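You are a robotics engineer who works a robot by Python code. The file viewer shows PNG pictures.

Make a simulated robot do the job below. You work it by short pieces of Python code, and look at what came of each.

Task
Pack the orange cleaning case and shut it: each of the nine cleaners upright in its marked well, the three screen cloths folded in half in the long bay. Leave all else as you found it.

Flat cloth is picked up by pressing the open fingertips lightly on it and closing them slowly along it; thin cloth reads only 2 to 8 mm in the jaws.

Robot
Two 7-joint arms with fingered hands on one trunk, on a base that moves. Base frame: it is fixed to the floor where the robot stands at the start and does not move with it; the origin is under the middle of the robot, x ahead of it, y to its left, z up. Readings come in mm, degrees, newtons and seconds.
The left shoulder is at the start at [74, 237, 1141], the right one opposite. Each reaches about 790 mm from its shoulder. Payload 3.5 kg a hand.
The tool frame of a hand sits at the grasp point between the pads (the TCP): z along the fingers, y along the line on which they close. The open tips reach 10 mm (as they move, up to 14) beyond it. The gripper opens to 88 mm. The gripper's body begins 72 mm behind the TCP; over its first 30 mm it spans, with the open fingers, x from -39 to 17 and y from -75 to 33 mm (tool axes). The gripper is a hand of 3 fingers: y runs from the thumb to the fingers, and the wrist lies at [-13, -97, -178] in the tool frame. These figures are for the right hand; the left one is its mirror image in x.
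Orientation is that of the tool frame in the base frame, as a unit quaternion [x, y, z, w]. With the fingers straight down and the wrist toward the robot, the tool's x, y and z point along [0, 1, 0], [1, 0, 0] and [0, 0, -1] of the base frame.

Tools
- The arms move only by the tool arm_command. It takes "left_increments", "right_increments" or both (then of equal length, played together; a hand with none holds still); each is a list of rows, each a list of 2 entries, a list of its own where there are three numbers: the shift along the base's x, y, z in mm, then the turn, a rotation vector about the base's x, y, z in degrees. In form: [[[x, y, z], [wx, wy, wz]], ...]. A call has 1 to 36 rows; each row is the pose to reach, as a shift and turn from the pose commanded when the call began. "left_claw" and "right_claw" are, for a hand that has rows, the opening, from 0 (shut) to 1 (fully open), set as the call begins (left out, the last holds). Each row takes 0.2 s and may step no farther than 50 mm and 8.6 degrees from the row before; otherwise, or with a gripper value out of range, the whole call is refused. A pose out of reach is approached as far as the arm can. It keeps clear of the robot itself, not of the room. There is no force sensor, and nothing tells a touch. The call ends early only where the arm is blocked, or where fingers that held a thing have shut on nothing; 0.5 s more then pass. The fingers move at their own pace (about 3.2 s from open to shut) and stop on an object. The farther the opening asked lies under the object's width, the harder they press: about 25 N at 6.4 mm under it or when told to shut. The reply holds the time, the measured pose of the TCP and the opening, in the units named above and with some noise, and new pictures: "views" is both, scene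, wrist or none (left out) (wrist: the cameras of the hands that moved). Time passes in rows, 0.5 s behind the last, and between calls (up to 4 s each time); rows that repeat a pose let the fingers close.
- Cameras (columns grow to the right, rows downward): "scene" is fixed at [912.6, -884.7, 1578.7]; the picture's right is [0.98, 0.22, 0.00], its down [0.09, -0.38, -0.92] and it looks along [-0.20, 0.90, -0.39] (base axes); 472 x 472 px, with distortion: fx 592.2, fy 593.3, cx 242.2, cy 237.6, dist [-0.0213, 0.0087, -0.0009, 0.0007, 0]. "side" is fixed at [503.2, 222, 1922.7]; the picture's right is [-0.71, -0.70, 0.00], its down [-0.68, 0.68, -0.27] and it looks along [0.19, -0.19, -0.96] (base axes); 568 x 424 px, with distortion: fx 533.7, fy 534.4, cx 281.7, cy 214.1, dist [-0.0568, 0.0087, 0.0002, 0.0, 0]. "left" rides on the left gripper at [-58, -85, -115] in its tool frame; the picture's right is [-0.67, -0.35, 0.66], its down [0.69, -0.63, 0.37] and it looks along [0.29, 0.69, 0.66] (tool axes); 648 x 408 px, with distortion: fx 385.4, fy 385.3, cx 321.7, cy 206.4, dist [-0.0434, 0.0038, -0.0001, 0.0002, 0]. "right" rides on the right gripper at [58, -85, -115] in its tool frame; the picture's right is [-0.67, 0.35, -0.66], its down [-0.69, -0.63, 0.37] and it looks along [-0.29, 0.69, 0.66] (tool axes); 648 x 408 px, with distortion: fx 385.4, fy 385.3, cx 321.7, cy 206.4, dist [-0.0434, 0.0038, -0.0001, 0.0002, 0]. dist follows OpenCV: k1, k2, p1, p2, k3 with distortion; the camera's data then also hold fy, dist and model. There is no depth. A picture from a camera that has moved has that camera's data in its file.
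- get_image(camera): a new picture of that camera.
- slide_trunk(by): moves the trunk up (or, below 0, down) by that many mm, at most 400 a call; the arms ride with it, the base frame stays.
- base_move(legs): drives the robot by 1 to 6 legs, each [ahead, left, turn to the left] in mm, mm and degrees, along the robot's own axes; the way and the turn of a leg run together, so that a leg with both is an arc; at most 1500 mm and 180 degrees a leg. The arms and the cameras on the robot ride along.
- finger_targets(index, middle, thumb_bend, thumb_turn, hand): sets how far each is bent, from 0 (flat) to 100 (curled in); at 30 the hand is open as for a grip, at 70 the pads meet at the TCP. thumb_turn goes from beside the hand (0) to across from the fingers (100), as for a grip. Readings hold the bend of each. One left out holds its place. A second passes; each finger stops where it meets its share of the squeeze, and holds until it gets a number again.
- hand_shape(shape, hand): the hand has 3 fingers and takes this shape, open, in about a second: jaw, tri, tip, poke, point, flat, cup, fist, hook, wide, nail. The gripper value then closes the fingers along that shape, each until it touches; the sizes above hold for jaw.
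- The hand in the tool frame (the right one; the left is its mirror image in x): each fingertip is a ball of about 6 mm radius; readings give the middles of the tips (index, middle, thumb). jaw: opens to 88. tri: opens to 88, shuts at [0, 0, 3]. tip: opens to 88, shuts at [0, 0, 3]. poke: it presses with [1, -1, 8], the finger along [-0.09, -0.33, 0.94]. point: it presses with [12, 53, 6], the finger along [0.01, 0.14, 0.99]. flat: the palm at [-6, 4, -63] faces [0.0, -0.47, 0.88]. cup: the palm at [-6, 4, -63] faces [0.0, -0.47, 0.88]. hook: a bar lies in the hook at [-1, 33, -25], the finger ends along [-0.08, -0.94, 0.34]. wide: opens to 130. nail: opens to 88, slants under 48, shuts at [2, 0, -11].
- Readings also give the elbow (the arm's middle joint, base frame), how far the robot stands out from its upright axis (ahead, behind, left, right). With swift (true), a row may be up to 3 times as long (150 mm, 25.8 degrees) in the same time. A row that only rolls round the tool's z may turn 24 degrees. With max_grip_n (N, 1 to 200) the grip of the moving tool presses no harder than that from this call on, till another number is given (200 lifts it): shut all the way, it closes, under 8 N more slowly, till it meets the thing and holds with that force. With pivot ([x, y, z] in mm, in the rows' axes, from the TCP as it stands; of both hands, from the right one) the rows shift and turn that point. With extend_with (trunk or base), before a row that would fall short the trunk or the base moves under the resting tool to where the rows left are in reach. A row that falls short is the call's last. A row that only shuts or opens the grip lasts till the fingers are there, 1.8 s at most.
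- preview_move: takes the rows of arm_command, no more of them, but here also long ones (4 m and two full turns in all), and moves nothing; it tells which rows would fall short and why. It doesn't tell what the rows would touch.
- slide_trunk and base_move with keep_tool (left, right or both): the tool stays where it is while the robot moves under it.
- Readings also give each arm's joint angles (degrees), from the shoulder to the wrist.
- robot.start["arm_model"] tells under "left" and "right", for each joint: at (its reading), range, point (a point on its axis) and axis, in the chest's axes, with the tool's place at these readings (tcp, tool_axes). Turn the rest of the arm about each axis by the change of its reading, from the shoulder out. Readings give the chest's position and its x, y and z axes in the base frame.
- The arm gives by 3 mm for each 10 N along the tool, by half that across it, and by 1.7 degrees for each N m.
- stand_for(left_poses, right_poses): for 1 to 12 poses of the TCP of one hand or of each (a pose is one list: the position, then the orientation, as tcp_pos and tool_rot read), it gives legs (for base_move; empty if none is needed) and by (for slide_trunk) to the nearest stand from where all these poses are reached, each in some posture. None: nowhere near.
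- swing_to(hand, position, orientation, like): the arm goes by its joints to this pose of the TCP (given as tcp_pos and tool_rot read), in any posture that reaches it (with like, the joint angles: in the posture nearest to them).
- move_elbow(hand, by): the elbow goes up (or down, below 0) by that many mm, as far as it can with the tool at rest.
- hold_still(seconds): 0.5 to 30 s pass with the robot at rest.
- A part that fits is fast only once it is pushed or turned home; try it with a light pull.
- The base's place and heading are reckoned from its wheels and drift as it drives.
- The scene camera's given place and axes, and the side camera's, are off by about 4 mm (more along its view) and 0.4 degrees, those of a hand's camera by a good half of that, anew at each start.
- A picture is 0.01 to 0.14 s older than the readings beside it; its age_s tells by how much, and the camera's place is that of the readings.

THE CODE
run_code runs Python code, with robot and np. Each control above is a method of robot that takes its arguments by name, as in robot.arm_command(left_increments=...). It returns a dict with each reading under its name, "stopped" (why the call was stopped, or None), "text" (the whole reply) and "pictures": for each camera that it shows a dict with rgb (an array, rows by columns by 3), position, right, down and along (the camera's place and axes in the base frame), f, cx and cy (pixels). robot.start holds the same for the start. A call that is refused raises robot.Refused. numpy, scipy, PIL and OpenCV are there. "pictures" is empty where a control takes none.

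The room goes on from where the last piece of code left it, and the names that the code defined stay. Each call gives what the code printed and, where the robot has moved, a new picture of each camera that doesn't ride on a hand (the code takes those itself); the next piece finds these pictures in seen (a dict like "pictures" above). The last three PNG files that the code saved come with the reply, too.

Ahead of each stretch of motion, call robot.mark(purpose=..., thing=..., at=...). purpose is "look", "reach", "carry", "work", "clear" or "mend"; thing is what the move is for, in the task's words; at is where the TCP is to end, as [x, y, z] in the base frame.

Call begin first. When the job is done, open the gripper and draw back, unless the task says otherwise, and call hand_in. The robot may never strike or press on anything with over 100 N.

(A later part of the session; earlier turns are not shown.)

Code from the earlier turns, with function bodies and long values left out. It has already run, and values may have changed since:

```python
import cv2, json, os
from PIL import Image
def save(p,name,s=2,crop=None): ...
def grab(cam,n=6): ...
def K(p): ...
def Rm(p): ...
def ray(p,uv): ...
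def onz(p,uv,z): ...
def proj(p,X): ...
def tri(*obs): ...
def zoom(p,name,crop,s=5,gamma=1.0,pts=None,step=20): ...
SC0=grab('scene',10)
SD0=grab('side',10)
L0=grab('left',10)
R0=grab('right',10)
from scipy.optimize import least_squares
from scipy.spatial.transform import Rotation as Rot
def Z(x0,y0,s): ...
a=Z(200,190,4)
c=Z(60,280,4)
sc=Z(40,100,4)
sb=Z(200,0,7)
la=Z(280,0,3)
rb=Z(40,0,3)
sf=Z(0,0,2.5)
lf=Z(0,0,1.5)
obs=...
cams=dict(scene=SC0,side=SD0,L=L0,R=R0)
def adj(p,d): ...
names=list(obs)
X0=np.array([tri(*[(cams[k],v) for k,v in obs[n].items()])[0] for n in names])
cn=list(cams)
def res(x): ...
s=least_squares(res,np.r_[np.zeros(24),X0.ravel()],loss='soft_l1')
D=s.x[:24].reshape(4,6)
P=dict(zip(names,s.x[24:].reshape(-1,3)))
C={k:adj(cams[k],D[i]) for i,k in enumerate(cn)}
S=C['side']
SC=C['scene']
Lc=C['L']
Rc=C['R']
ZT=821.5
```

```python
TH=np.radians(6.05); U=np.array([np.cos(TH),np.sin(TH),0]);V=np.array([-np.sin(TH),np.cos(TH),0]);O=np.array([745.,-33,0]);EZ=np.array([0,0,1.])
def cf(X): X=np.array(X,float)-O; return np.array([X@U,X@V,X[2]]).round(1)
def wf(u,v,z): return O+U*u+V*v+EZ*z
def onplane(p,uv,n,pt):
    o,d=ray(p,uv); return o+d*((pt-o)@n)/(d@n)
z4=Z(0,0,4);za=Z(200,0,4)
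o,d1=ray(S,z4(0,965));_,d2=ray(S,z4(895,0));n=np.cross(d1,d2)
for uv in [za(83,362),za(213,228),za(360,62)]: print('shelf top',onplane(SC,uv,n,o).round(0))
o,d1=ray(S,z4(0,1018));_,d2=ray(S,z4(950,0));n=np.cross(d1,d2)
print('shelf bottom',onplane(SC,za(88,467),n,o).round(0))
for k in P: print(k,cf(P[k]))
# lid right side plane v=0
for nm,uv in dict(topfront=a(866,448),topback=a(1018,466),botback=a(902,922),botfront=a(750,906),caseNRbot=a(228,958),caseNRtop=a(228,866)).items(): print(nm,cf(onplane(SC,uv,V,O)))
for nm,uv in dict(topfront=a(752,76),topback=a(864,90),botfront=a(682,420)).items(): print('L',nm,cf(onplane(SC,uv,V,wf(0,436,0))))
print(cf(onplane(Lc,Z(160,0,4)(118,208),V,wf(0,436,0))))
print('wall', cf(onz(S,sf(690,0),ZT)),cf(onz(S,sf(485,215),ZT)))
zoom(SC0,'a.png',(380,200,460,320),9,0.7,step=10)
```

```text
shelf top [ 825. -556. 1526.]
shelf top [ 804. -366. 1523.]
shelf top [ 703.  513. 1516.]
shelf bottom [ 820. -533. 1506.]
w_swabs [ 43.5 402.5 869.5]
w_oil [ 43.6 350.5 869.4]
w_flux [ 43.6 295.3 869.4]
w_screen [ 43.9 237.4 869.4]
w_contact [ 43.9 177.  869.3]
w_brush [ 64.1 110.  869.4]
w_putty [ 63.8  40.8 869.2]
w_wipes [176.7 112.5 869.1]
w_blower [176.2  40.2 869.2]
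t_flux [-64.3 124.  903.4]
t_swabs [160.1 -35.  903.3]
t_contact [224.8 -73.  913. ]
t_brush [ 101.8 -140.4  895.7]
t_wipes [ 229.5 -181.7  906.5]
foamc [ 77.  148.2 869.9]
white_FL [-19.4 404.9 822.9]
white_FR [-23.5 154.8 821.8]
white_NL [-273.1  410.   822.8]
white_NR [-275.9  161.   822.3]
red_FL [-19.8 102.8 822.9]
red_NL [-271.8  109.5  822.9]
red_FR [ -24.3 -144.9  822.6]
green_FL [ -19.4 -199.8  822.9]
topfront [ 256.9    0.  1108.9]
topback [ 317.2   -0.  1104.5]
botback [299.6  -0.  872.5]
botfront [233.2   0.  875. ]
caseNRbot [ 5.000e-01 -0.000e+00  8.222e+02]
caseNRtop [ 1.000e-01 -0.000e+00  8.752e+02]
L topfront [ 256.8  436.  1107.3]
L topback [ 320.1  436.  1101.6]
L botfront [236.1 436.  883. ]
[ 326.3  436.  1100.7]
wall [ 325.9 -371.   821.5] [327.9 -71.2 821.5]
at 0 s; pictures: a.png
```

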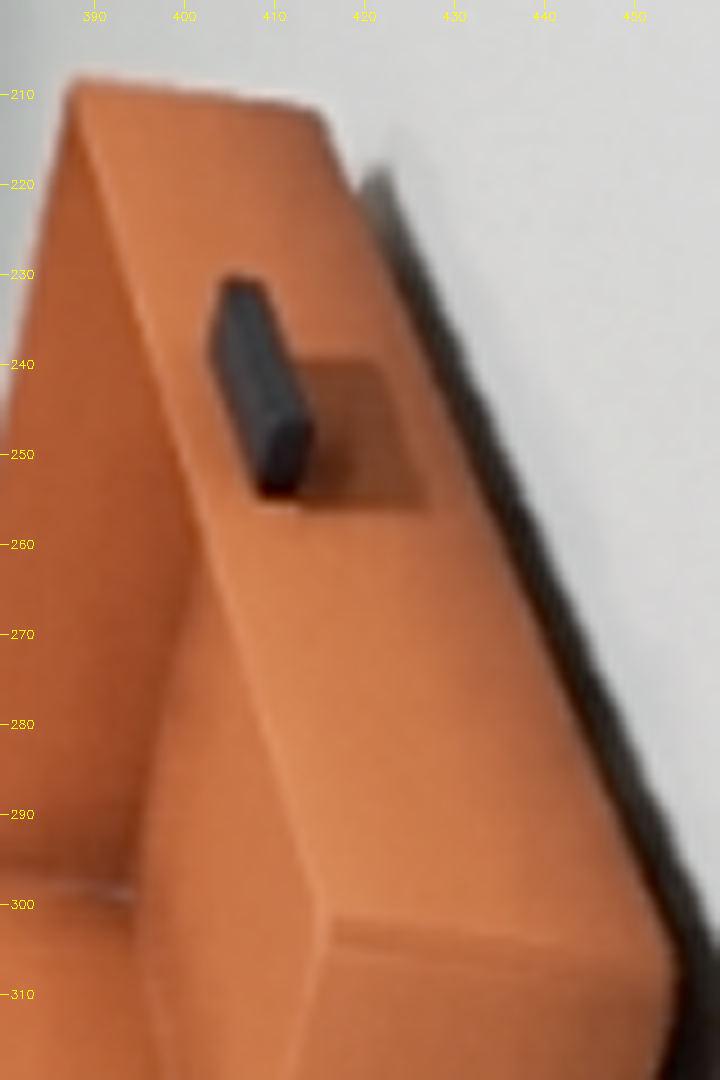

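```python
def circ(c,r,z,n=40): 
    t=np.linspace(0,2*np.pi,n); return np.c_[c[0]+r*np.cos(t),c[1]+r*np.sin(t),np.full(n,z)]
def overlay(p,name,crop,s,curves,gamma=0.8):
    zoom(p,name,crop,s,gamma); im=np.array(Image.open(name))
    for cv_ in curves:
        uv=proj(p,cv_); q=((uv-np.array(crop[:2])+.5)*s*16).round().astype(np.int32)
        cv2.polylines(im,[q],False,(0,255,0),1,cv2.LINE_AA,4)
    Image.fromarray(im).save(name)
# side picture: top centre, bottom-most point, widths (zoom px /7)
meas=dict(contact=((171,636),(203,824),112,122),brush=((630,733),(628,895),120,130),wipes=((388,391),(403,605),172,166),putty=((963,546),(948,716),182,176),
 screen=((722,345),(712,550),74,106),oil=((734,45),(727,234),20,82),blower=((1046,150),(1015,381),18,150),swabs=((258,860),(288,1006),70,68))
B={}
for k,(top,bot,wt,wb) in meas.items():
    pb=onz(S,sb(*bot),ZT); dist=(pb-S['position'])@S['along']
    r=wb/7/533.7*dist/2/ (1-0.0568*0.08)
    dxy=pb[:2]-S['position'][:2]; dxy/=np.linalg.norm(dxy)
    cxy=pb[:2]+dxy*r
    o,d=ray(S,sb(*top)); t=((cxy-o[:2])@d[:2])/(d[:2]@d[:2]); T=o+d*t
    print(k,cxy.round(1),'d',round(2*r,1),'top',T.round(1),'capd',round(wt/7/533.7*((T-S['position'])@S['along']),1))
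for k in P:
    if k[:2]=='w_':
        g=cv2.cvtColor(S['rgb'],cv2.COLOR_RGB2GRAY).astype(np.float32)
        from scipy.ndimage import map_coordinates
        rs=np.arange(8,36,0.25); prof=[]
        for r in rs:
            uv=proj(S,circ(P[k],r,869.3,90)); prof.append(np.median(map_coordinates(g,[uv[:,1],uv[:,0]],order=1)))
        prof=np.array(prof); dd=np.convolve(np.gradient(prof),np.ones(7)/7,'same'); print(k,'d',2*rs[np.argmax(dd)])
```

```text
contact [979.5 -80.7] d 39.4 top [978.  -83.1 909.2] capd 33.7
brush [ 861.8 -163.5] d 41.8 top [ 862.3 -163.   892.5] capd 36.4
wipes [ 993.7 -188.2] d 54.6 top [ 992.7 -189.4  905.7] capd 52.9
putty [ 833.2 -290.7] d 57.3 top [ 838.  -287.5  878.9] capd 56.7
screen [ 925.8 -269.7] d 35.0 top [ 926.5 -269.   914.7] capd 22.6
oil [1003.6 -357.5] d 27.8 top [1004.7 -356.5  903.8] capd 6.3
blower [ 899.8 -394.7] d 50.2 top [ 903.6 -392.2  912.7] capd 5.6
swabs [906.9 -51.2] d 21.7 top [907.2 -50.8 906.6] capd 20.7
w_swabs d 23.5
w_oil d 27.5
w_flux d 32.0
w_screen d 36.0
w_contact d 41.0
w_brush d 43.5
w_putty d 58.0
w_wipes d 53.5
w_blower d 48.5
at 0 s; pictures: none, as the robot has not moved
```

```python
R0m=np.array([[0,1,0],[1,0,0],[0,0,-1.]]).T
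def ori(yaw=0,pitch=0,roll=0):
    # yaw about z relative to case axes; pitch>0: fingers point forward (away from robot)
    return Rot.from_euler('z',6.05+yaw,degrees=True)*Rot.from_euler('y',-pitch,degrees=True)*Rot.from_euler('x',roll,degrees=True)*Rot.from_matrix(R0m)
def pose(X,R): return list(map(float,X))+list(map(float,R.as_quat()))
def sf_(l=None,r=None):
    kw={}
    if l: kw['left_poses']=l
    if r: kw['right_poses']=r
    x=robot.stand_for(**kw); return x['text']
print(sf_([pose(wf(-148,378,825),ori()),pose(wf(215,385,845),ori())],[pose(wf(-148,188,825),ori()),pose(wf(215,195,845),ori())]))
print(sf_([pose(wf(215,385,845),ori())],[pose(wf(215,195,845),ori())]))
print(sf_([pose(wf(-148,76,825),ori())],[pose(wf(-148,-114,825),ori())]))
print(sf_([pose(wf(-148,-228,825),ori())],[pose(wf(-148,-418,825),ori())]))
print(sf_(None,[pose([1004,-357,880],ori()),pose([993,-189,880],ori()),pose(wf(176,112,900),ori())]))
print(sf_(None,[pose([1004,-357,880],ori()),pose(wf(44,350,900),ori())]))
zoom(SD0,'a.png',(330,200,568,424),4,0.6)
zoom(R0,'b.png',(0,200,300,408),4,0.6)
zoom(SC0,'c.png',(0,80,240,472),3,0.6)
```

```text
legs: None
by: None
legs: [[225.0, 225.0, 0.0], [0.0, 0.0, 15.0]]
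by: -100.0
legs: []
by: -100.0
legs: [[150.0, -150.0, 0.0]]
by: -100.0
legs: [[225.0, -300.0, 0.0], [0.0, 0.0, 90.0]]
by: 0.0
legs: [[225.0, -225.0, 0.0], [0.0, 0.0, 90.0]]
by: -100.0
at 0 s; pictures: scene, side, a.png, b.png, c.png
```

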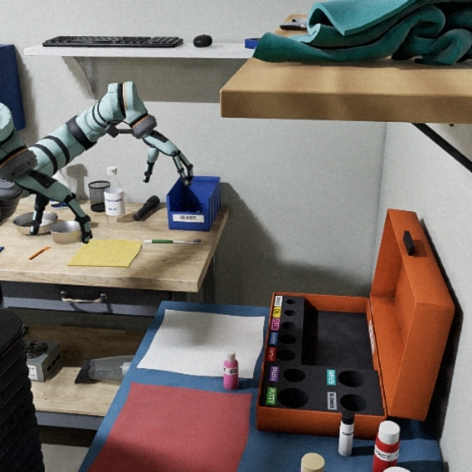

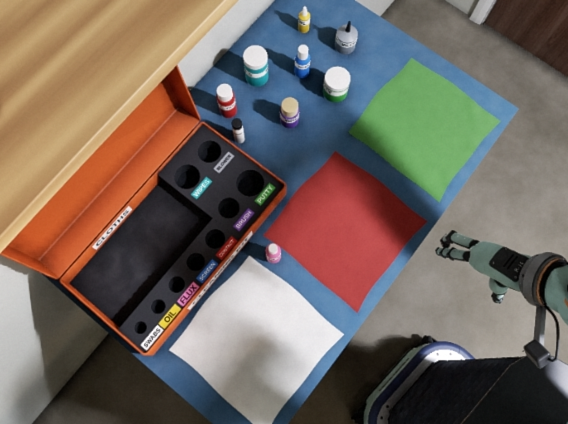

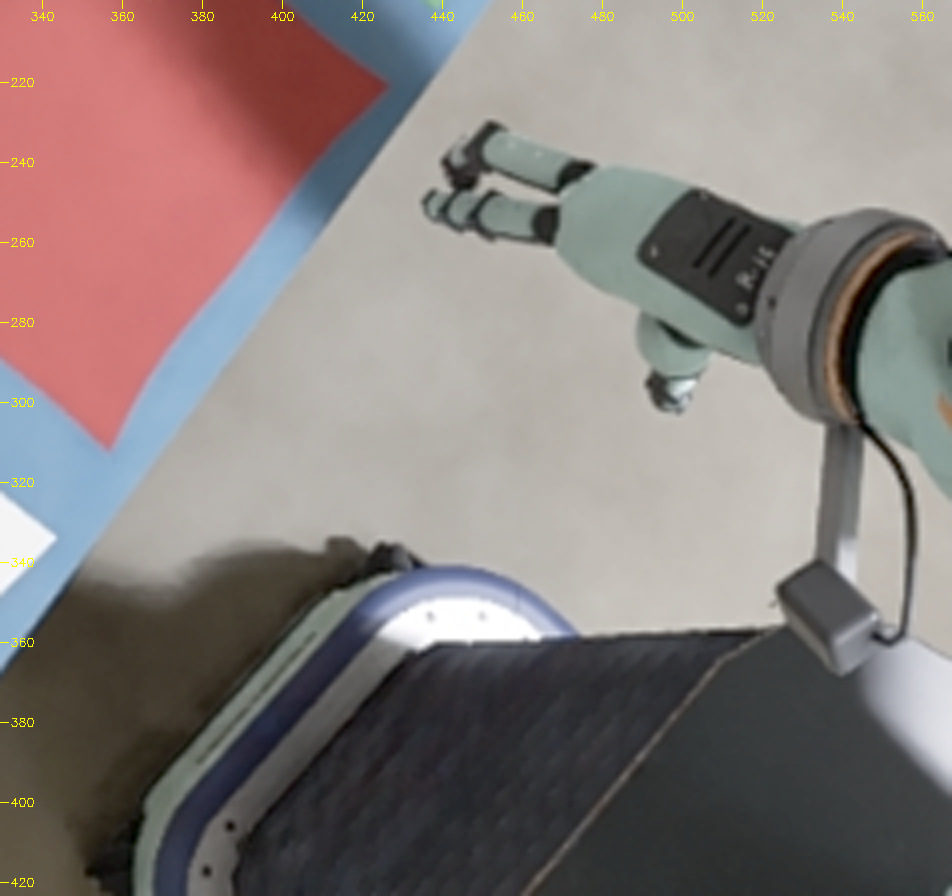

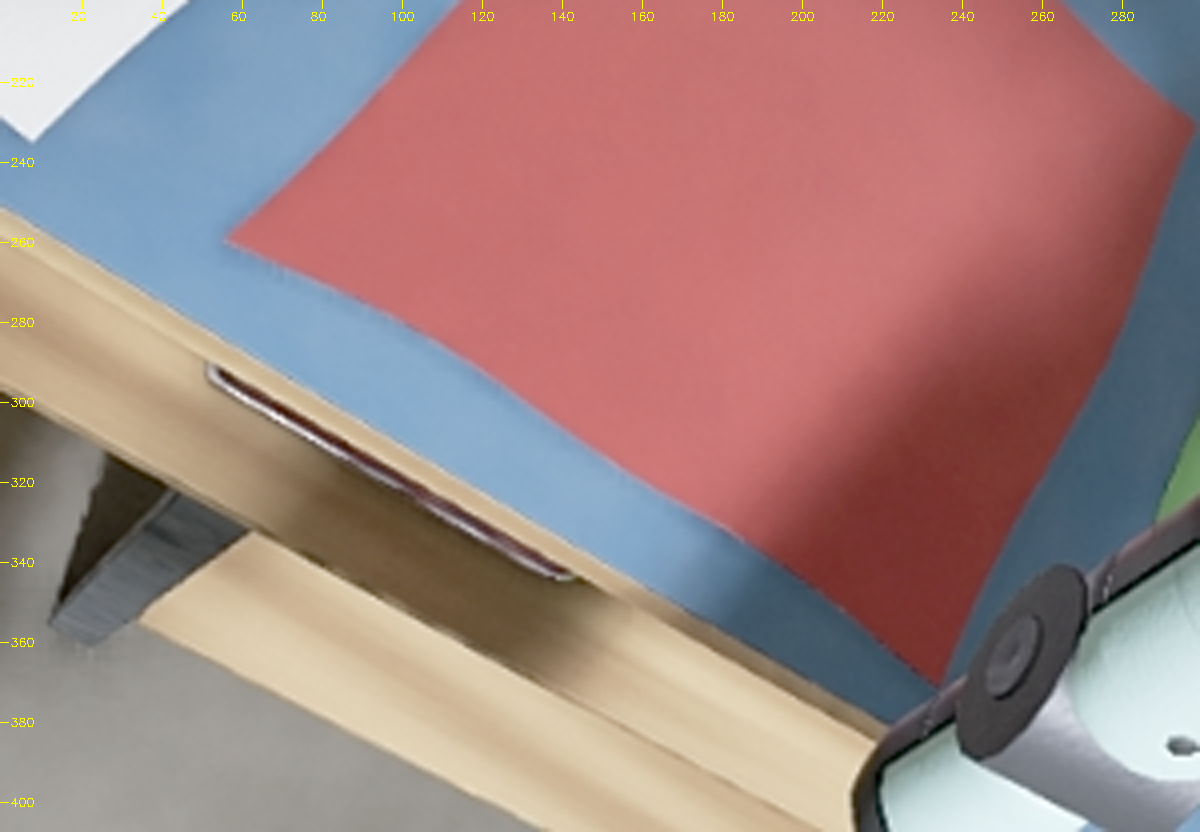

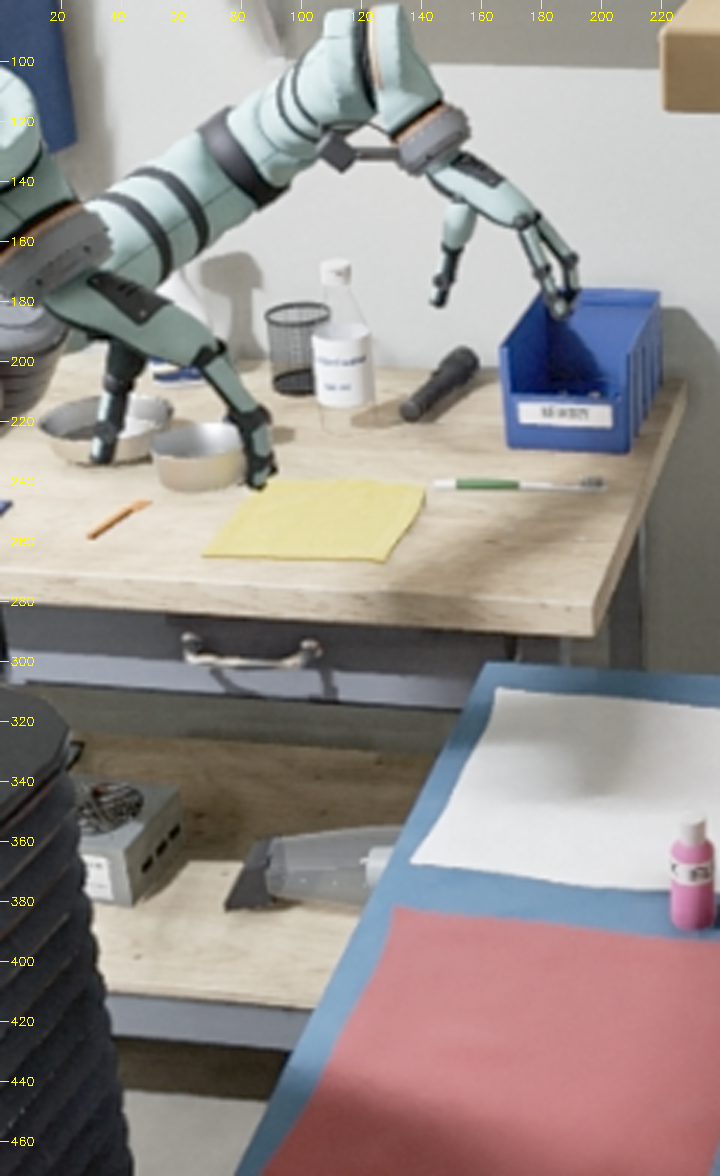

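```python
AM=robot.start['arm_model']
def rotm(ax,a):
    x,y,z=ax;Kk=np.array([[0,-z,y],[z,0,-x],[-y,x,0]]);return np.eye(3)+np.sin(a)*Kk+(1-np.cos(a))*Kk@Kk
MOD={}
for h in AM:
    m=AM[h];ax=np.array(m['axis']);ax/=np.linalg.norm(ax,axis=1)[:,None]
    MOD[h]=dict(q0=np.array(m['at']),pt=np.array(m['point']),ax=ax,tcp=np.array(m['tcp']),R=Rot.from_matrix(np.array(m['tool_axes']).T).as_matrix(),rng=np.array(m['range']))
def fk(h,q,chest=None):
    m=MOD[h];R=np.eye(3);t=np.zeros(3)
    if chest is not None: t=np.array(chest[0],float);R=np.array(chest[1],float)
    pts=[];axs=[]
    for i in range(7):
        pts.append(R@m['pt'][i]+t);axs.append(R@m['ax'][i])
        Ri=rotm(m['ax'][i],np.radians(q[i]-m['q0'][i]));t=t+R@(m['pt'][i]-Ri@m['pt'][i]);R=R@Ri
    return R@m['tcp']+t,R@m['R'],np.array(pts),np.array(axs)
def ik(h,X,Rt,chest,q=None,it=60):
    m=MOD[h];q=np.array(m['q0'] if q is None else q,float);Rt=Rt.as_matrix()
    for _ in range(it):
        p,R,pts,axs=fk(h,q,chest);e=np.r_[X-p,200*Rot.from_matrix(Rt@R.T).as_rotvec()]
        if np.linalg.norm(e)<0.3:break
        J=np.r_[np.cross(axs,p-pts).T,200*axs.T]
        n=np.linalg.norm(e); es=e*min(1,80/n)
        dq=np.degrees(J.T@np.linalg.solve(J@J.T+100*np.eye(6),es))
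        q=np.clip(q+dq,m['rng'][:,0]+2,m['rng'][:,1]-2)
    return q,np.linalg.norm(e),pts
def chest_of(r): return (np.array(r['chest position']),np.array(r['chest axes']).T)
ch=chest_of(robot.start)
print(fk('right',MOD['right']['q0'],ch)[0],fk('right',MOD['right']['q0'],ch)[2].round(0))
zb=Z(330,200,4)
for z in (0,100,200,300): print(z,onz(S,zb(145,800),z).round(),onz(S,zb(340,590),z).round(),onz(S,zb(90,875),z).round(),onz(S,zb(385,545),z).round())
for z in (250,300,400,600,800): print('bellows',z,onz(S,zb(240,850),z).round(),onz(S,zb(430,648),z).round(),onz(S,zb(780,630),z).round())
zr=Z(0,200,4)
print('leg foot',cf(onz(Rc,zr(90,648),0)),cf(onz(Rc,zr(50,622),0)))
print('table edge',cf(onz(Rc,zr(0,208),821.5)),cf(onz(Rc,zr(880,745),821.5)))
for z in (150,200,250): print('shelf',cf(onz(Rc,zr(145,615),z)),cf(onz(Rc,zr(550,830),z)))
for z in (700,730,760): print('handle',cf(onz(Rc,zr(210,378),z)),cf(onz(Rc,zr(565,578),z)))
z3=Z(0,80,3)
for z in (800,850,900,950): print('bench',onz(SC,z3(593,600),z).round(),onz(SC,z3(10,572),z).round())
for u in (-400,-450,-500,-550): pass
for uv in [z3(70,740),z3(100,950),z3(130,1150)]: print('bellows',onplane(SC,uv,np.array([0,1,0]),np.array([0,0,0])).round(),onplane(SC,uv,np.array([0,1,0]),np.array([0,120,0])).round())
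```

```text
[ 399.06532  -48.15449 1188.6886 ] [[  55. -173. 1133.]
 [  74. -230. 1163.]
 [ 132. -273. 1217.]
 [ 279. -347. 1353.]
 [ 301. -255. 1371.]
 [ 302.  -61. 1366.]
 [ 335.  -61. 1323.]]
0 [211. 114.   0.] [ 207. -136.    0.] [203. 192.   0.] [ 203. -193.    0.]
100 [226. 120. 100.] [ 222. -117.  100.] [219. 194. 100.] [ 219. -171.  100.]
200 [241. 126. 200.] [238. -98. 200.] [235. 195. 200.] [ 235. -149.  200.]
300 [257. 131. 300.] [253. -80. 300.] [250. 197. 300.] [ 250. -128.  300.]
bellows 250 [174. 105. 250.] [ 167. -104.  250.] [ -19. -303.  250.]
bellows 300 [184. 109. 300.] [177. -95. 300.] [  -4. -287.  300.]
bellows 400 [204. 116. 400.] [198. -75. 400.] [  28. -255.  400.]
bellows 600 [243. 130. 600.] [238. -36. 600.] [  90. -193.  600.]
bellows 800 [282. 144. 800.] [278.   3. 800.] [ 153. -130.  800.]
leg foot [-280.2   41.8    0. ] [-277.5   71.1    0. ]
table edge [-294.1  154.3  821.5] [-299.1 -129.7  821.5]
shelf [-269.1   34.4  150. ] [-272.5 -244.6  150. ]
shelf [-275.7   36.7  200. ] [-278.9 -230.2  200. ]
shelf [-282.2   39.1  250. ] [-285.4 -215.7  250. ]
handle [-273.6   90.   700. ] [-271.9  -45.   700. ]
handle [-280.9   89.9  730. ] [-279.3  -38.3  730. ]
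handle [-288.2   89.8  760. ] [-286.7  -31.7  760. ]
bench [450. 562. 800.] [-131.  491.  800.]
bench [480. 470. 850.] [-64. 403. 850.]
bench [509. 377. 900.] [  2. 315. 900.]
bench [539. 285. 950.] [ 69. 227. 950.]
bellows [264.   0. 958.] [176. 120. 873.]
bellows [259.   0. 786.] [170. 120. 678.]
bellows [254.   0. 601.] [165. 120. 468.]
at 0 s; pictures: none, as the robot has not moved
```

```python
for uv in [za(748,500),za(715,870),a(690,370)]: print('corner',cf(onplane(SC,uv,U,wf(332,0,0))))
z15=Z(0,0,1.5)
print('floor corner in left cam',cf(onz(Lc,z15(640,435),0)),cf(onz(Lc,z15(555,515),0)))
for z in (740,760,780,800,820): print(z,'front R',cf(onz(SC,z3(593,600),z)),'front L',cf(onz(SC,z3(10,572),z)),'back R',cf(onz(SC,z3(686,385),z)))
zoom(L0,'a.png',(0,200,648,408),2,0.6)
```

```text
corner [ 332.  1215.9 1131.1]
corner [ 332.  1199.1  794.8]
corner [ 332.  1197.8  528.5]
floor corner in left cam [330. 638.  -0.] [342.7 940.7   0. ]
740 front R [-254.3  737.4  740. ] front L [-884.9  726.7  740. ] back R [-247.9 1376.2  740. ]
760 front R [-246.4  699.3  760. ] front L [-862.   688.9  760. ] back R [-240.2 1322.9  760. ]
780 front R [-238.5  661.2  780. ] front L [-839.1  651.1  780. ] back R [-232.4 1269.6  780. ]
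800 front R [-230.7  623.2  800. ] front L [-816.2  613.3  800. ] back R [-224.7 1216.4  800. ]
820 front R [-222.8  585.1  820. ] front L [-793.4  575.4  820. ] back R [-217.  1163.1  820. ]
at 0 s; pictures: a.png
```

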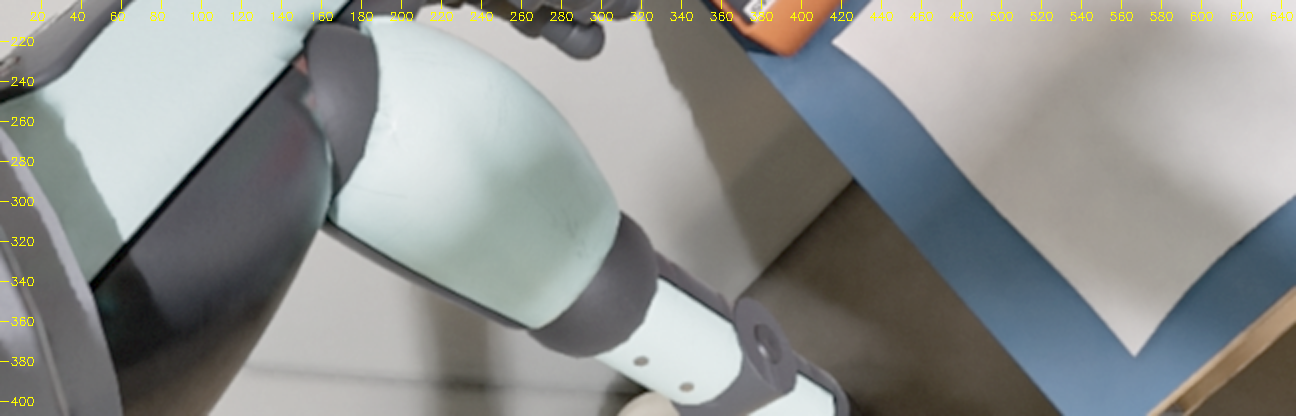

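```python
st=robot.start
def Rq(q): return Rot.from_quat(q)
for x in (700,740,770,800,830,860):
    d=np.array([x,-237,880])-np.array(st['right_tcp_pos'])
    r=robot.preview_move(right_increments=[[d.tolist(),[0,0,0]]]); print(x,r['text'])
print(r.keys())
```

```text
700 every row is in reach
right fingertips at the last pose, as now bent (base frame): [[748.0, -233.0, 879.0], [749.0, -247.0, 878.0], [649.0, -238.0, 880.0]]
740 every row is in reach
right fingertips at the last pose, as now bent (base frame): [[788.0, -233.0, 879.0], [789.0, -247.0, 878.0], [689.0, -238.0, 880.0]]
770 right hand would fall short: row 1 (row 1: joint 7 at its end (1 is at the shoulder); short by 23.0 mm and 0.0 degrees; the last pose is in reach with the trunk moved by -150.0 mm; with extend_with the robot looks for a place from which the rows are in reach)
right fingertips at the last pose, as now bent (base frame): [[818.0, -233.0, 879.0], [819.0, -247.0, 878.0], [719.0, -238.0, 880.0]]
800 right hand would fall short: row 1 (row 1: joint 7 at its end (1 is at the shoulder); short by 60.0 mm and 0.0 degrees; the last pose is in reach with the trunk moved by -200.0 mm; with extend_with the robot looks for a place from which the rows are in reach)
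right fingertips at the last pose, as now bent (base frame): [[848.0, -233.0, 879.0], [849.0, -247.0, 878.0], [749.0, -238.0, 880.0]]
830 right hand would fall short: row 1 (row 1: joint 7 at its end (1 is at the shoulder); short by 94.0 mm and 0.0 degrees; the last pose is in reach with the trunk moved by -150.0 mm; with extend_with the robot looks for a place from which the rows are in reach)
right fingertips at the last pose, as now bent (base frame): [[878.0, -233.0, 879.0], [879.0, -247.0, 878.0], [779.0, -238.0, 880.0]]
860 right hand would fall short: row 1 (row 1: joint 7 at its end (1 is at the shoulder); short by 131.0 mm and 0.0 degrees; no clear posture reaches the last pose from here; it does with the base 100.0 mm ahead and 0.0 to the left and the trunk moved by -150.0; with extend_with the robot looks for a place from which the rows are in reach)
right fingertips at the last pose, as now bent (base frame): [[908.0, -233.0, 879.0], [909.0, -247.0, 878.0], [809.0, -238.0, 880.0]]
dict_keys(['stopped', 'text', 'right hand would fall short', 'right fingertips at the last pose, as now bent (base frame)', 'pictures'])
at 0 s; pictures: scene, side
```

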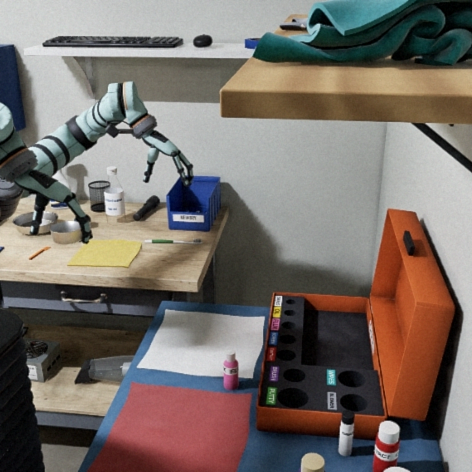

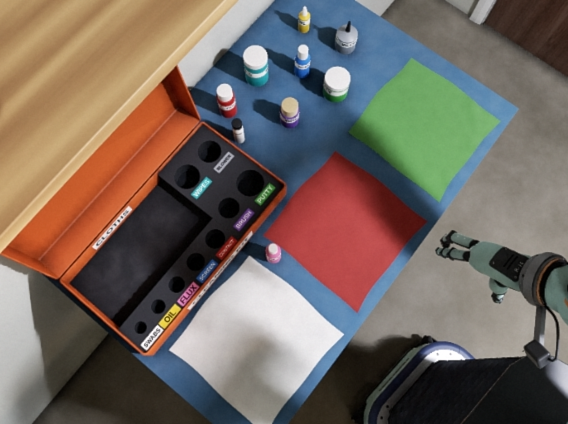

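```python
def show(r,keys=None):
    print('stopped:',r['stopped'])
    for k in r:
        if k not in('text','pictures','stopped','arm_model') and (keys is None or any(s in k for s in keys)): print(' ',k,r[k])
def legto(r,u,v,head=6.05):
    x,y,hd=r['robot x, y, heading'];T=wf(u,v,0);d=T[:2]-[x,y];a_=np.radians(hd)
    return [float(d@[np.cos(a_),np.sin(a_)]),float(d@[-np.sin(a_),np.cos(a_)]),float(head-hd)]
robot.mark(purpose='reach',thing='white screen cloth',at=wf(-148,188,825).round().tolist())
r=robot.slide_trunk(by=-70); show(r)
CH70=r
print(legto(r,-575,280))
```

```text
stopped: None
  clock 1.4
  left_tcp_pos [451.0, 345.6, 1092.0]
  left_tool_rot [0.707, 0.707, -0.001, -0.001]
  left_gripper_width 87.8
  left_shape jaw
  left_bend [30.0, 30.0, 30.0, 97.0]
  left_fingertips [[-5.4, 49.3, 2.1], [8.7, 49.7, 3.0], [0.2, -50.2, 0.3]]
  left_joint angles [67.3, 111.6, -20.1, 119.2, 128.7, -93.7, 68.0]
  left_elbow [131.9, 515.0, 1174.0]
  right_tcp_pos [401.7, -46.5, 1118.2]
  right_tool_rot [0.707, 0.707, -0.002, -0.001]
  right_gripper_width 87.8
  right_shape jaw
  right_bend [30.0, 30.0, 30.0, 97.0]
  right_fingertips [[4.7, 48.9, 2.1], [-9.0, 50.2, 4.0], [0.0, -49.8, 0.9]]
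  right_joint angles [145.9, 60.4, -79.5, 121.5, -114.1, 108.2, -121.7]
  right_elbow [291.0, -347.0, 1290.0]
  trunk travel left (down, up) [-146.0, 309.0]
  robot x, y, heading [0.5, -0.4, 0.3]
  stands out [520.0, 240.0, 590.0, 400.0]
  chest position [48.8, 1.1, 1061.3]
  chest axes [[0.9675, -0.0003, -0.2527], [0.0, 1.0, -0.0011], [0.2527, 0.001, 0.9675]]
[144.1595469116494, 184.4853214835534, 5.75]
at 1 s; pictures: scene, side
```

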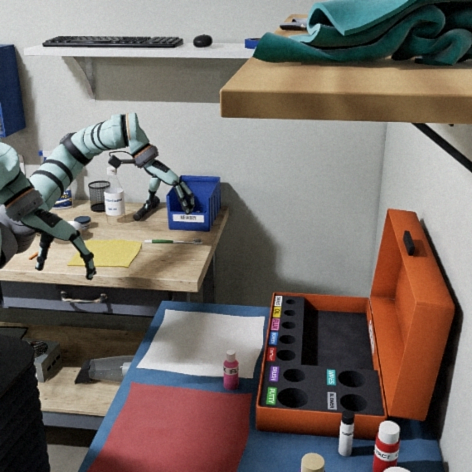

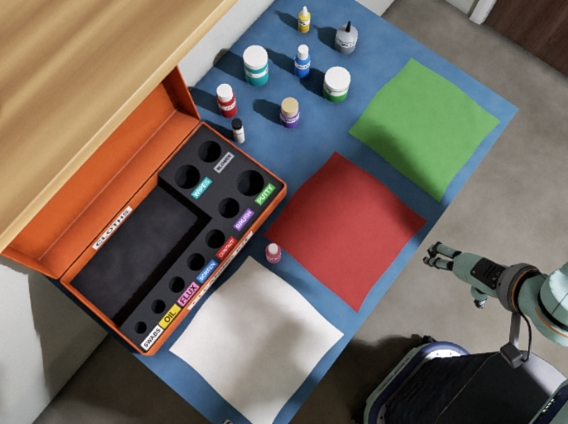

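```python
def chest_at(u,v,s,head=6.05):
    k=-s/70; Rz=Rot.from_euler('z',head,degrees=True)
    return (wf(u,v,0)+Rz.apply([18.3+30*k,1.5,1138.2-77*k]),(Rz*Rot.from_euler('y',8.84+5.8*k,degrees=True)).as_matrix())
def simpath(h,poses,chest,q,verbose=True):
    p,R,_,_=fk(h,q,chest);R=Rot.from_matrix(R)
    for X,Rt in poses:
        n=max(2,int(np.linalg.norm(X-p)/30),int(np.degrees((Rt*R.inv()).magnitude())/6));rv=(Rt*R.inv()).as_rotvec()
        for i in range(1,n+1):
            q,e,pts=ik(h,p+(X-p)*i/n,Rot.from_rotvec(rv*i/n)*R,chest,q,30)
        p,R=X,Rt
        if verbose: print(h,cf(X),'err',round(e,1),q.round(0),'elbow',cf(pts[3]).round(0))
    return q
for bu,s_ in ((-570,-70),(-560,-70)):
    chs=chest_at(bu,283,s_)
    for h,sg in (('left',1),('right',-1)):
        simpath(h,[(wf(-148,283+sg*95,825),ori()),(wf(-140,286+sg*95,980),ori()),(wf(60,290+sg*95,950),ori(0,10)),(wf(210,290+sg*95,845),ori(0,20))],chs,r[h+'_joint angles'])
```

```text
left [-148.  378.  825.] err 0.0 [  71.   49.  -62.  139.   83. -130.  139.] elbow [-223.  675.  965.]
left [-140.  381.  980.] err 0.0 [  96.   57.  -52.  137.  119. -133.  143.] elbow [-204.  673. 1100.]
left [ 60. 385. 950.] err 0.0 [  78.   40.  -38.  101.   71. -115.   93.] elbow [-191.  625.  984.]
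left [210. 385. 845.] err 0.1 [ 80.  27. -47.  58.  37. -63.  69.] elbow [-179.  559.  966.]
right [-148.  188.  825.] err 1.2 [ 113.   53. -107.  139. -162.   92.  -86.] elbow [-193.  -69. 1144.]
right [-140.  191.  980.] err 0.0 [ 132.   65.  -92.  137. -130.   93. -105.] elbow [-251.  -99. 1232.]
right [ 60. 195. 950.] err 0.0 [ 119.   54.  -97.  101. -141.   74. -114.] elbow [-201.  -62. 1177.]
right [210. 195. 845.] err 0.1 [ 101.   33.  -96.   57. -150.   48. -112.] elbow [-161.   16. 1062.]
left [-148.  378.  825.] err 0.0 [  69.   48.  -62.  141.   85. -134.  142.] elbow [-215.  673.  957.]
left [-140.  381.  980.] err 0.0 [  96.   57.  -51.  138.  121. -136.  147.] elbow [-193.  671. 1099.]
left [ 60. 385. 950.] err 0.0 [  75.   37.  -34.  104.   71. -119.   94.] elbow [-184.  620.  969.]
left [210. 385. 845.] err 0.0 [ 77.  27. -44.  62.  36. -66.  69.] elbow [-174.  565.  956.]
right [-148.  188.  825.] err 2.4 [ 115.   52. -109.  141. -162.   93.  -83.] elbow [-182.  -62. 1152.]
right [-140.  191.  980.] err 0.0 [ 134.   65.  -94.  138. -129.   92. -103.] elbow [-245.  -97. 1240.]
right [ 60. 195. 950.] err 0.0 [ 121.   54. -100.  104. -141.   73. -112.] elbow [-194.  -63. 1185.]
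right [210. 195. 845.] err 0.1 [ 103.   34.  -98.   62. -151.   49. -109.] elbow [-152.    9. 1071.]
at 1 s; pictures: none, as the robot has not moved
```

```python
r=robot.base_move(legs=[legto(r,-590,283)]); show(r)
print(cf([*r['robot x, y, heading'][:2],0]))
SC1=grab('scene',6);SD1=grab('side',6);L1=grab('left',6);R1=grab('right',6)
save(L1,'l.png',1.5);save(R1,'r.png',1.5)
```

```text
stopped: None
  clock 3.7
  left_tcp_pos [531.8, 586.3, 1091.5]
  left_tool_rot [0.669, 0.743, -0.001, 0.001]
  left_gripper_width 87.8
  left_shape jaw
  left_bend [30.0, 30.0, 30.0, 97.0]
  left_fingertips [[-5.4, 49.3, 2.1], [8.7, 49.7, 3.0], [0.2, -50.2, 0.3]]
  left_joint angles [67.2, 111.9, -20.2, 119.4, 128.4, -92.9, 67.7]
  left_elbow [196.0, 722.0, 1175.0]
  right_tcp_pos [523.2, 190.7, 1116.9]
  right_tool_rot [0.669, 0.743, -0.001, -0.002]
  right_gripper_width 87.8
  right_shape jaw
  right_bend [30.0, 30.0, 30.0, 97.0]
  right_fingertips [[4.7, 48.9, 2.1], [-9.0, 50.2, 4.0], [0.0, -49.8, 0.9]]
  right_joint angles [145.6, 60.6, -79.4, 121.9, -114.2, 108.0, -121.4]
  right_elbow [445.0, -121.0, 1289.0]
  trunk travel left (down, up) [-145.0, 310.0]
  robot x, y, heading [121.0, 199.4, 5.8]
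  stands out [520.0, 250.0, 590.0, 400.0]
  chest position [167.2, 202.1, 1061.4]
  chest axes [[0.9623, 0.1006, -0.2526], [-0.1043, 0.9945, -0.0011], [0.2511, 0.0274, 0.9676]]
[-596.   296.9    0. ]
at 4 s; pictures: scene, side, l.png, r.png
```

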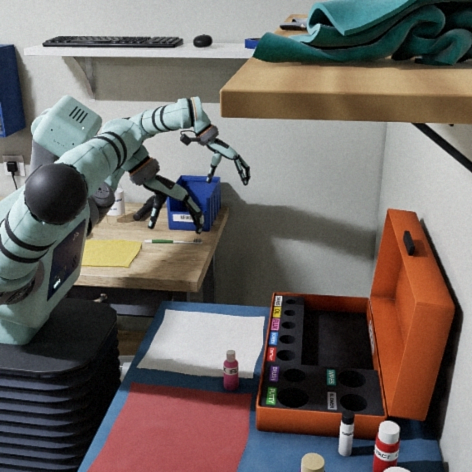

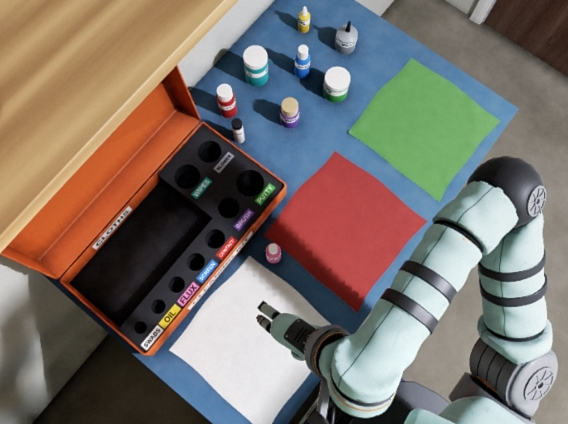

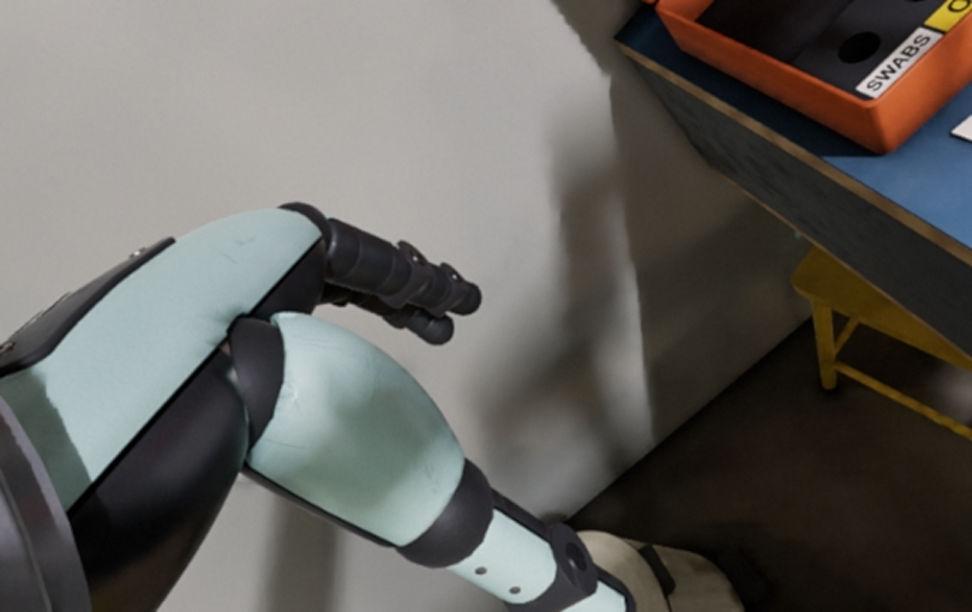

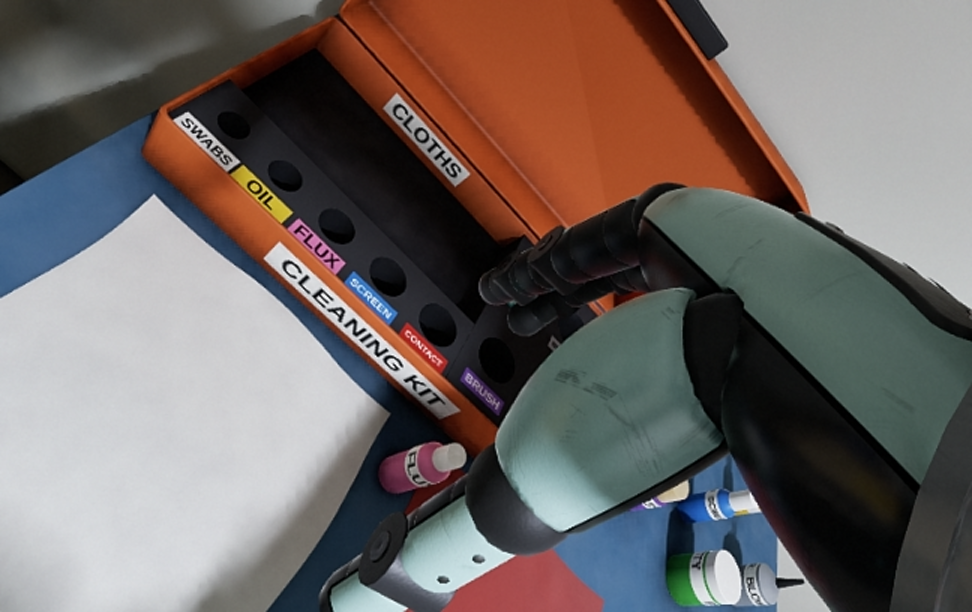

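```python
WD=dict(w_swabs=23.5,w_oil=27.5,w_flux=32,w_screen=36,w_contact=41,w_brush=43.5,w_putty=58,w_wipes=53.5,w_blower=48.5)
cur=[circ(P[k],WD[k]/2,869.3) for k in WD]+[np.array([P[k] for k in ('white_NL','white_FL','white_FR','white_NR')])]
overlay(R1,'a.png',(80,40,380,330),4,cur,0.5)
def rows_to(r,h,way,step=40,astep=7,cmd=None):
    # way: list of (pos, Rot[, nrows]); returns rows relative to the commanded pose
    p0,Ra=cmd if cmd is not None else (np.array(r[h+'_tcp_pos']),Rq(r[h+'_tool_rot']))
    p,R=p0,Ra;rows=[]
    for w in way:
        X,Rt=np.array(w[0],float),w[1];rv=(Rt*R.inv()).as_rotvec()
        n=w[2] if len(w)>2 else max(1,int(np.ceil(np.linalg.norm(X-p)/step)),int(np.ceil(np.degrees(np.linalg.norm(rv))/astep)))
        for i in range(1,n+1):
            Ri=Rot.from_rotvec(rv*i/n)*R
            rows.append([(p+(X-p)*i/n-p0).tolist(),np.degrees((Ri*Ra.inv()).as_rotvec()).tolist()])
        p,R=X,Rt
    return rows
def wayc(sg,vc=283): return [(wf(-148,vc+sg*95,880),ori(),8),(wf(-148,vc+sg*95,830),ori(),2),(wf(-140,286+sg*95,980),ori(),4),(wf(60,290+sg*95,950),ori(0,10),6),(wf(210,290+sg*95,845),ori(0,20),5)]
x=robot.preview_move(left_increments=rows_to(r,'left',wayc(1)),right_increments=rows_to(r,'right',wayc(-1)));print(x['text'])
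```

```text
every row is in reach
left fingertips at the last pose, as now bent (base frame): [[959.0, 371.0, 861.0], [959.0, 385.0, 861.0], [866.0, 366.0, 828.0]]
right fingertips at the last pose, as now bent (base frame): [[978.0, 192.0, 861.0], [981.0, 178.0, 861.0], [886.0, 177.0, 828.0]]
at 4 s; pictures: scene, side, a.png
```

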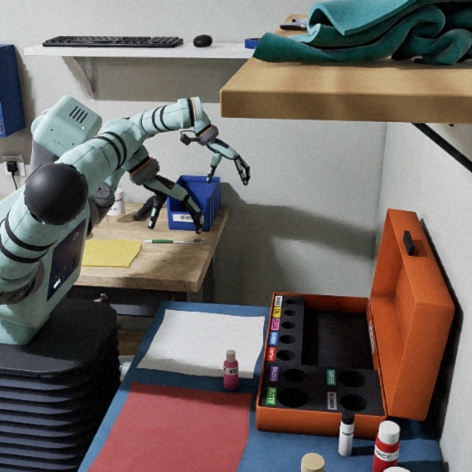

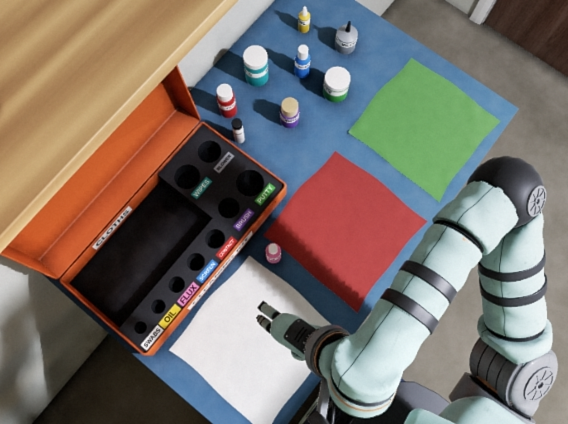

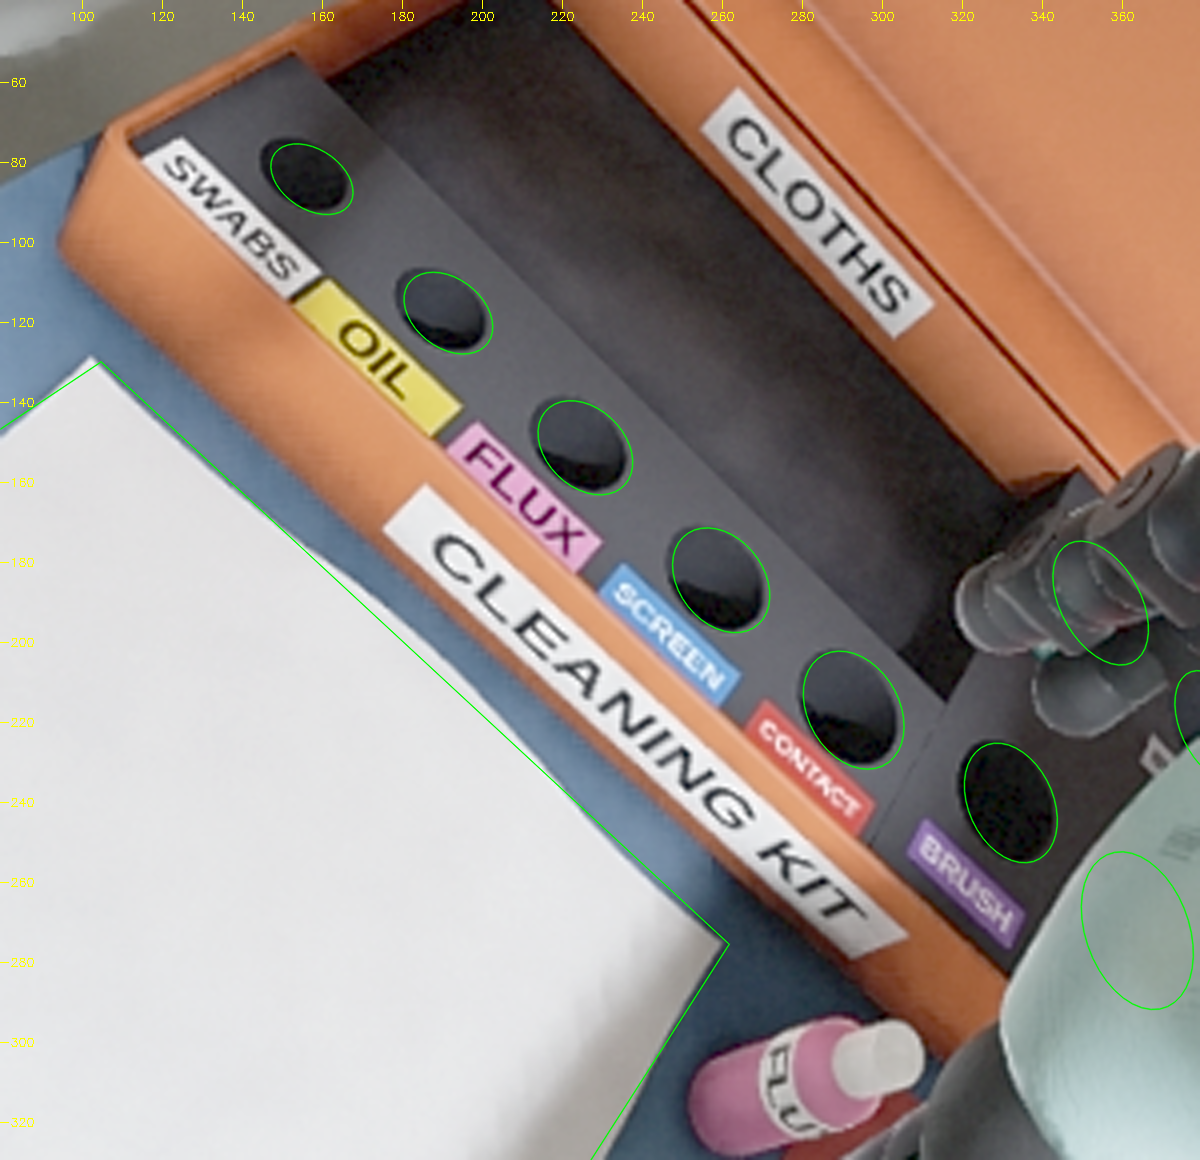

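```python
CMD={}
def sync(r):
    global last
    last=r
    for h in('left','right'): CMD[h]=(np.array(r[h+'_tcp_pos'],float),Rq(r[h+'_tool_rot']))
sync(r)
def nrows(h,way,step,astep):
    p,R=CMD[h];ns=[]
    for w in way:
        X,Rt=np.array(w[0],float),w[1]
        ns.append(w[2] if len(w)>2 else max(1,int(np.ceil(np.linalg.norm(X-p)/step)),int(np.ceil(np.degrees((Rt*R.inv()).magnitude())/astep))));p,R=X,Rt
    return ns
def build(left=None,right=None,step=40,astep=7):
    ways={h:w for h,w in(('left',left),('right',right)) if w}
    ns={h:nrows(h,w,step,astep) for h,w in ways.items()}
    if len(ways)==2 and len(left)==len(right):
        m=[max(a_,b_) for a_,b_ in zip(ns['left'],ns['right'])];ns=dict(left=m,right=m)
    kw={h+'_increments':rows_to(None,h,[(w[0],w[1],n) for w,n in zip(ways[h],ns[h])],cmd=CMD[h]) for h in ways}
    N=max(len(v) for v in kw.values())
    for k in kw: kw[k]+= [kw[k][-1]]*(N-len(kw[k]))
    return kw,ways
def pv(left=None,right=None,step=40,astep=7):
    kw,_=build(left,right,step,astep);x=robot.preview_move(**kw);print('\n'.join(l for l in x['text'].split('\n') if 'fingertips' not in l))
def mv(left=None,right=None,step=40,astep=7,quiet=False,**extra):
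    global last
    kw,ways=build(left,right,step,astep)
    r=robot.arm_command(**kw,**extra);last=r
    short=[k for k in r if 'short' in k]
    if r['stopped'] or short:
        print('!!',r['stopped'],[(k,r[k]) for k in short]);sync(r)
    else:
        for h,w in ways.items(): CMD[h]=(np.array(w[-1][0],float),w[-1][1])
    if not quiet:
        for h in ways:
            Rm_=Rq(r[h+'_tool_rot'])
            print(h,'t',r['clock'],'at',cf(r[h+'_tcp_pos']),'err',(np.array(r[h+'_tcp_pos'])-CMD[h][0]).round(1),'rot',np.degrees((Rm_*CMD[h][1].inv()).as_rotvec()).round(1),'w',r[h+'_gripper_width'],'tips',r[h+'_fingertips'],'q',np.round(r[h+'_joint angles']))
    return r
robot.mark(purpose='reach',thing='white screen cloth',at=wf(-149,188,832).round().tolist())
pl=wf(-146.7,377.7,0);pr=wf(-149.3,187.7,0)
r=mv([(pl+EZ*890,ori(-0.9)),(pl+EZ*850,ori(-0.9),2)],[(pr+EZ*890,ori(-0.9)),(pr+EZ*850,ori(-0.9),2)],left_claw=0.62,right_claw=0.62,views='wrist')
print(r['text'])
save(r['pictures']['left'],'l.png',1.5);save(r['pictures']['right'],'r.png',1.5)
```

```text
left t 7.0 at [-147.1  377.3  851.2] err [-0.3 -0.4  1.2] rot [0.1 0.1 0. ] w 57.3 tips [[-5.1, 33.2, 3.6], [9.2, 34.3, 2.8], [0.1, -33.5, 3.5]] q [  80.   51.  -64.  134.   87. -123.  135.]
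right t 7.0 at [-149.7  186.6  851.1] err [-0.2 -1.1  1.1] rot [ 0.  -0.2 -0.2] w 57.3 tips [[4.7, 32.7, 4.3], [-9.4, 33.2, 2.4], [0.2, -34.3, 3.1]] q [ 113.   59. -101.  137. -157.   92.  -94.]
clock: 7.0
left_tcp_pos: [559.0, 326.7, 851.2]
left_tool_rot: [0.674, 0.738, 0.0, -0.001]
left_gripper_width: 57.3
left_shape: jaw
left_bend: [45.0, 45.0, 43.0, 99.0]
left_fingertips: [[-5.1, 33.2, 3.6], [9.2, 34.3, 2.8], [0.1, -33.5, 3.5]]
left_joint angles: [79.8, 50.7, -63.9, 134.2, 86.6, -123.4, 135.3]
left_elbow: [441.0, 616.0, 1007.0]
right_tcp_pos: [576.5, 136.8, 851.1]
right_tool_rot: [0.676, 0.737, 0.001, 0.001]
right_gripper_width: 57.3
right_shape: jaw
right_bend: [45.0, 45.0, 44.0, 99.0]
right_fingertips: [[4.7, 32.7, 4.3], [-9.4, 33.2, 2.4], [0.2, -34.3, 3.1]]
right_joint angles: [112.6, 59.1, -100.8, 137.2, -156.9, 91.6, -93.9]
right_elbow: [518.0, -143.0, 1151.0]
left joints allow a turn about the tool's z of: [170.0, -20.0]
right joints allow a turn about the tool's z of: [310.0, -60.0]
trunk travel left (down, up): [-145.0, 310.0]
robot x, y, heading: [120.9, 199.2, 5.8]
stands out: [510.0, 250.0, 440.0, 450.0]
chest position: [168.1, 200.8, 1061.6]
chest axes: [[0.9622, 0.1008, -0.2531], [-0.1042, 0.9946, 0.0001], [0.2518, 0.0263, 0.9674]]
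at 7 s; pictures: scene, side, l.png, r.png
```

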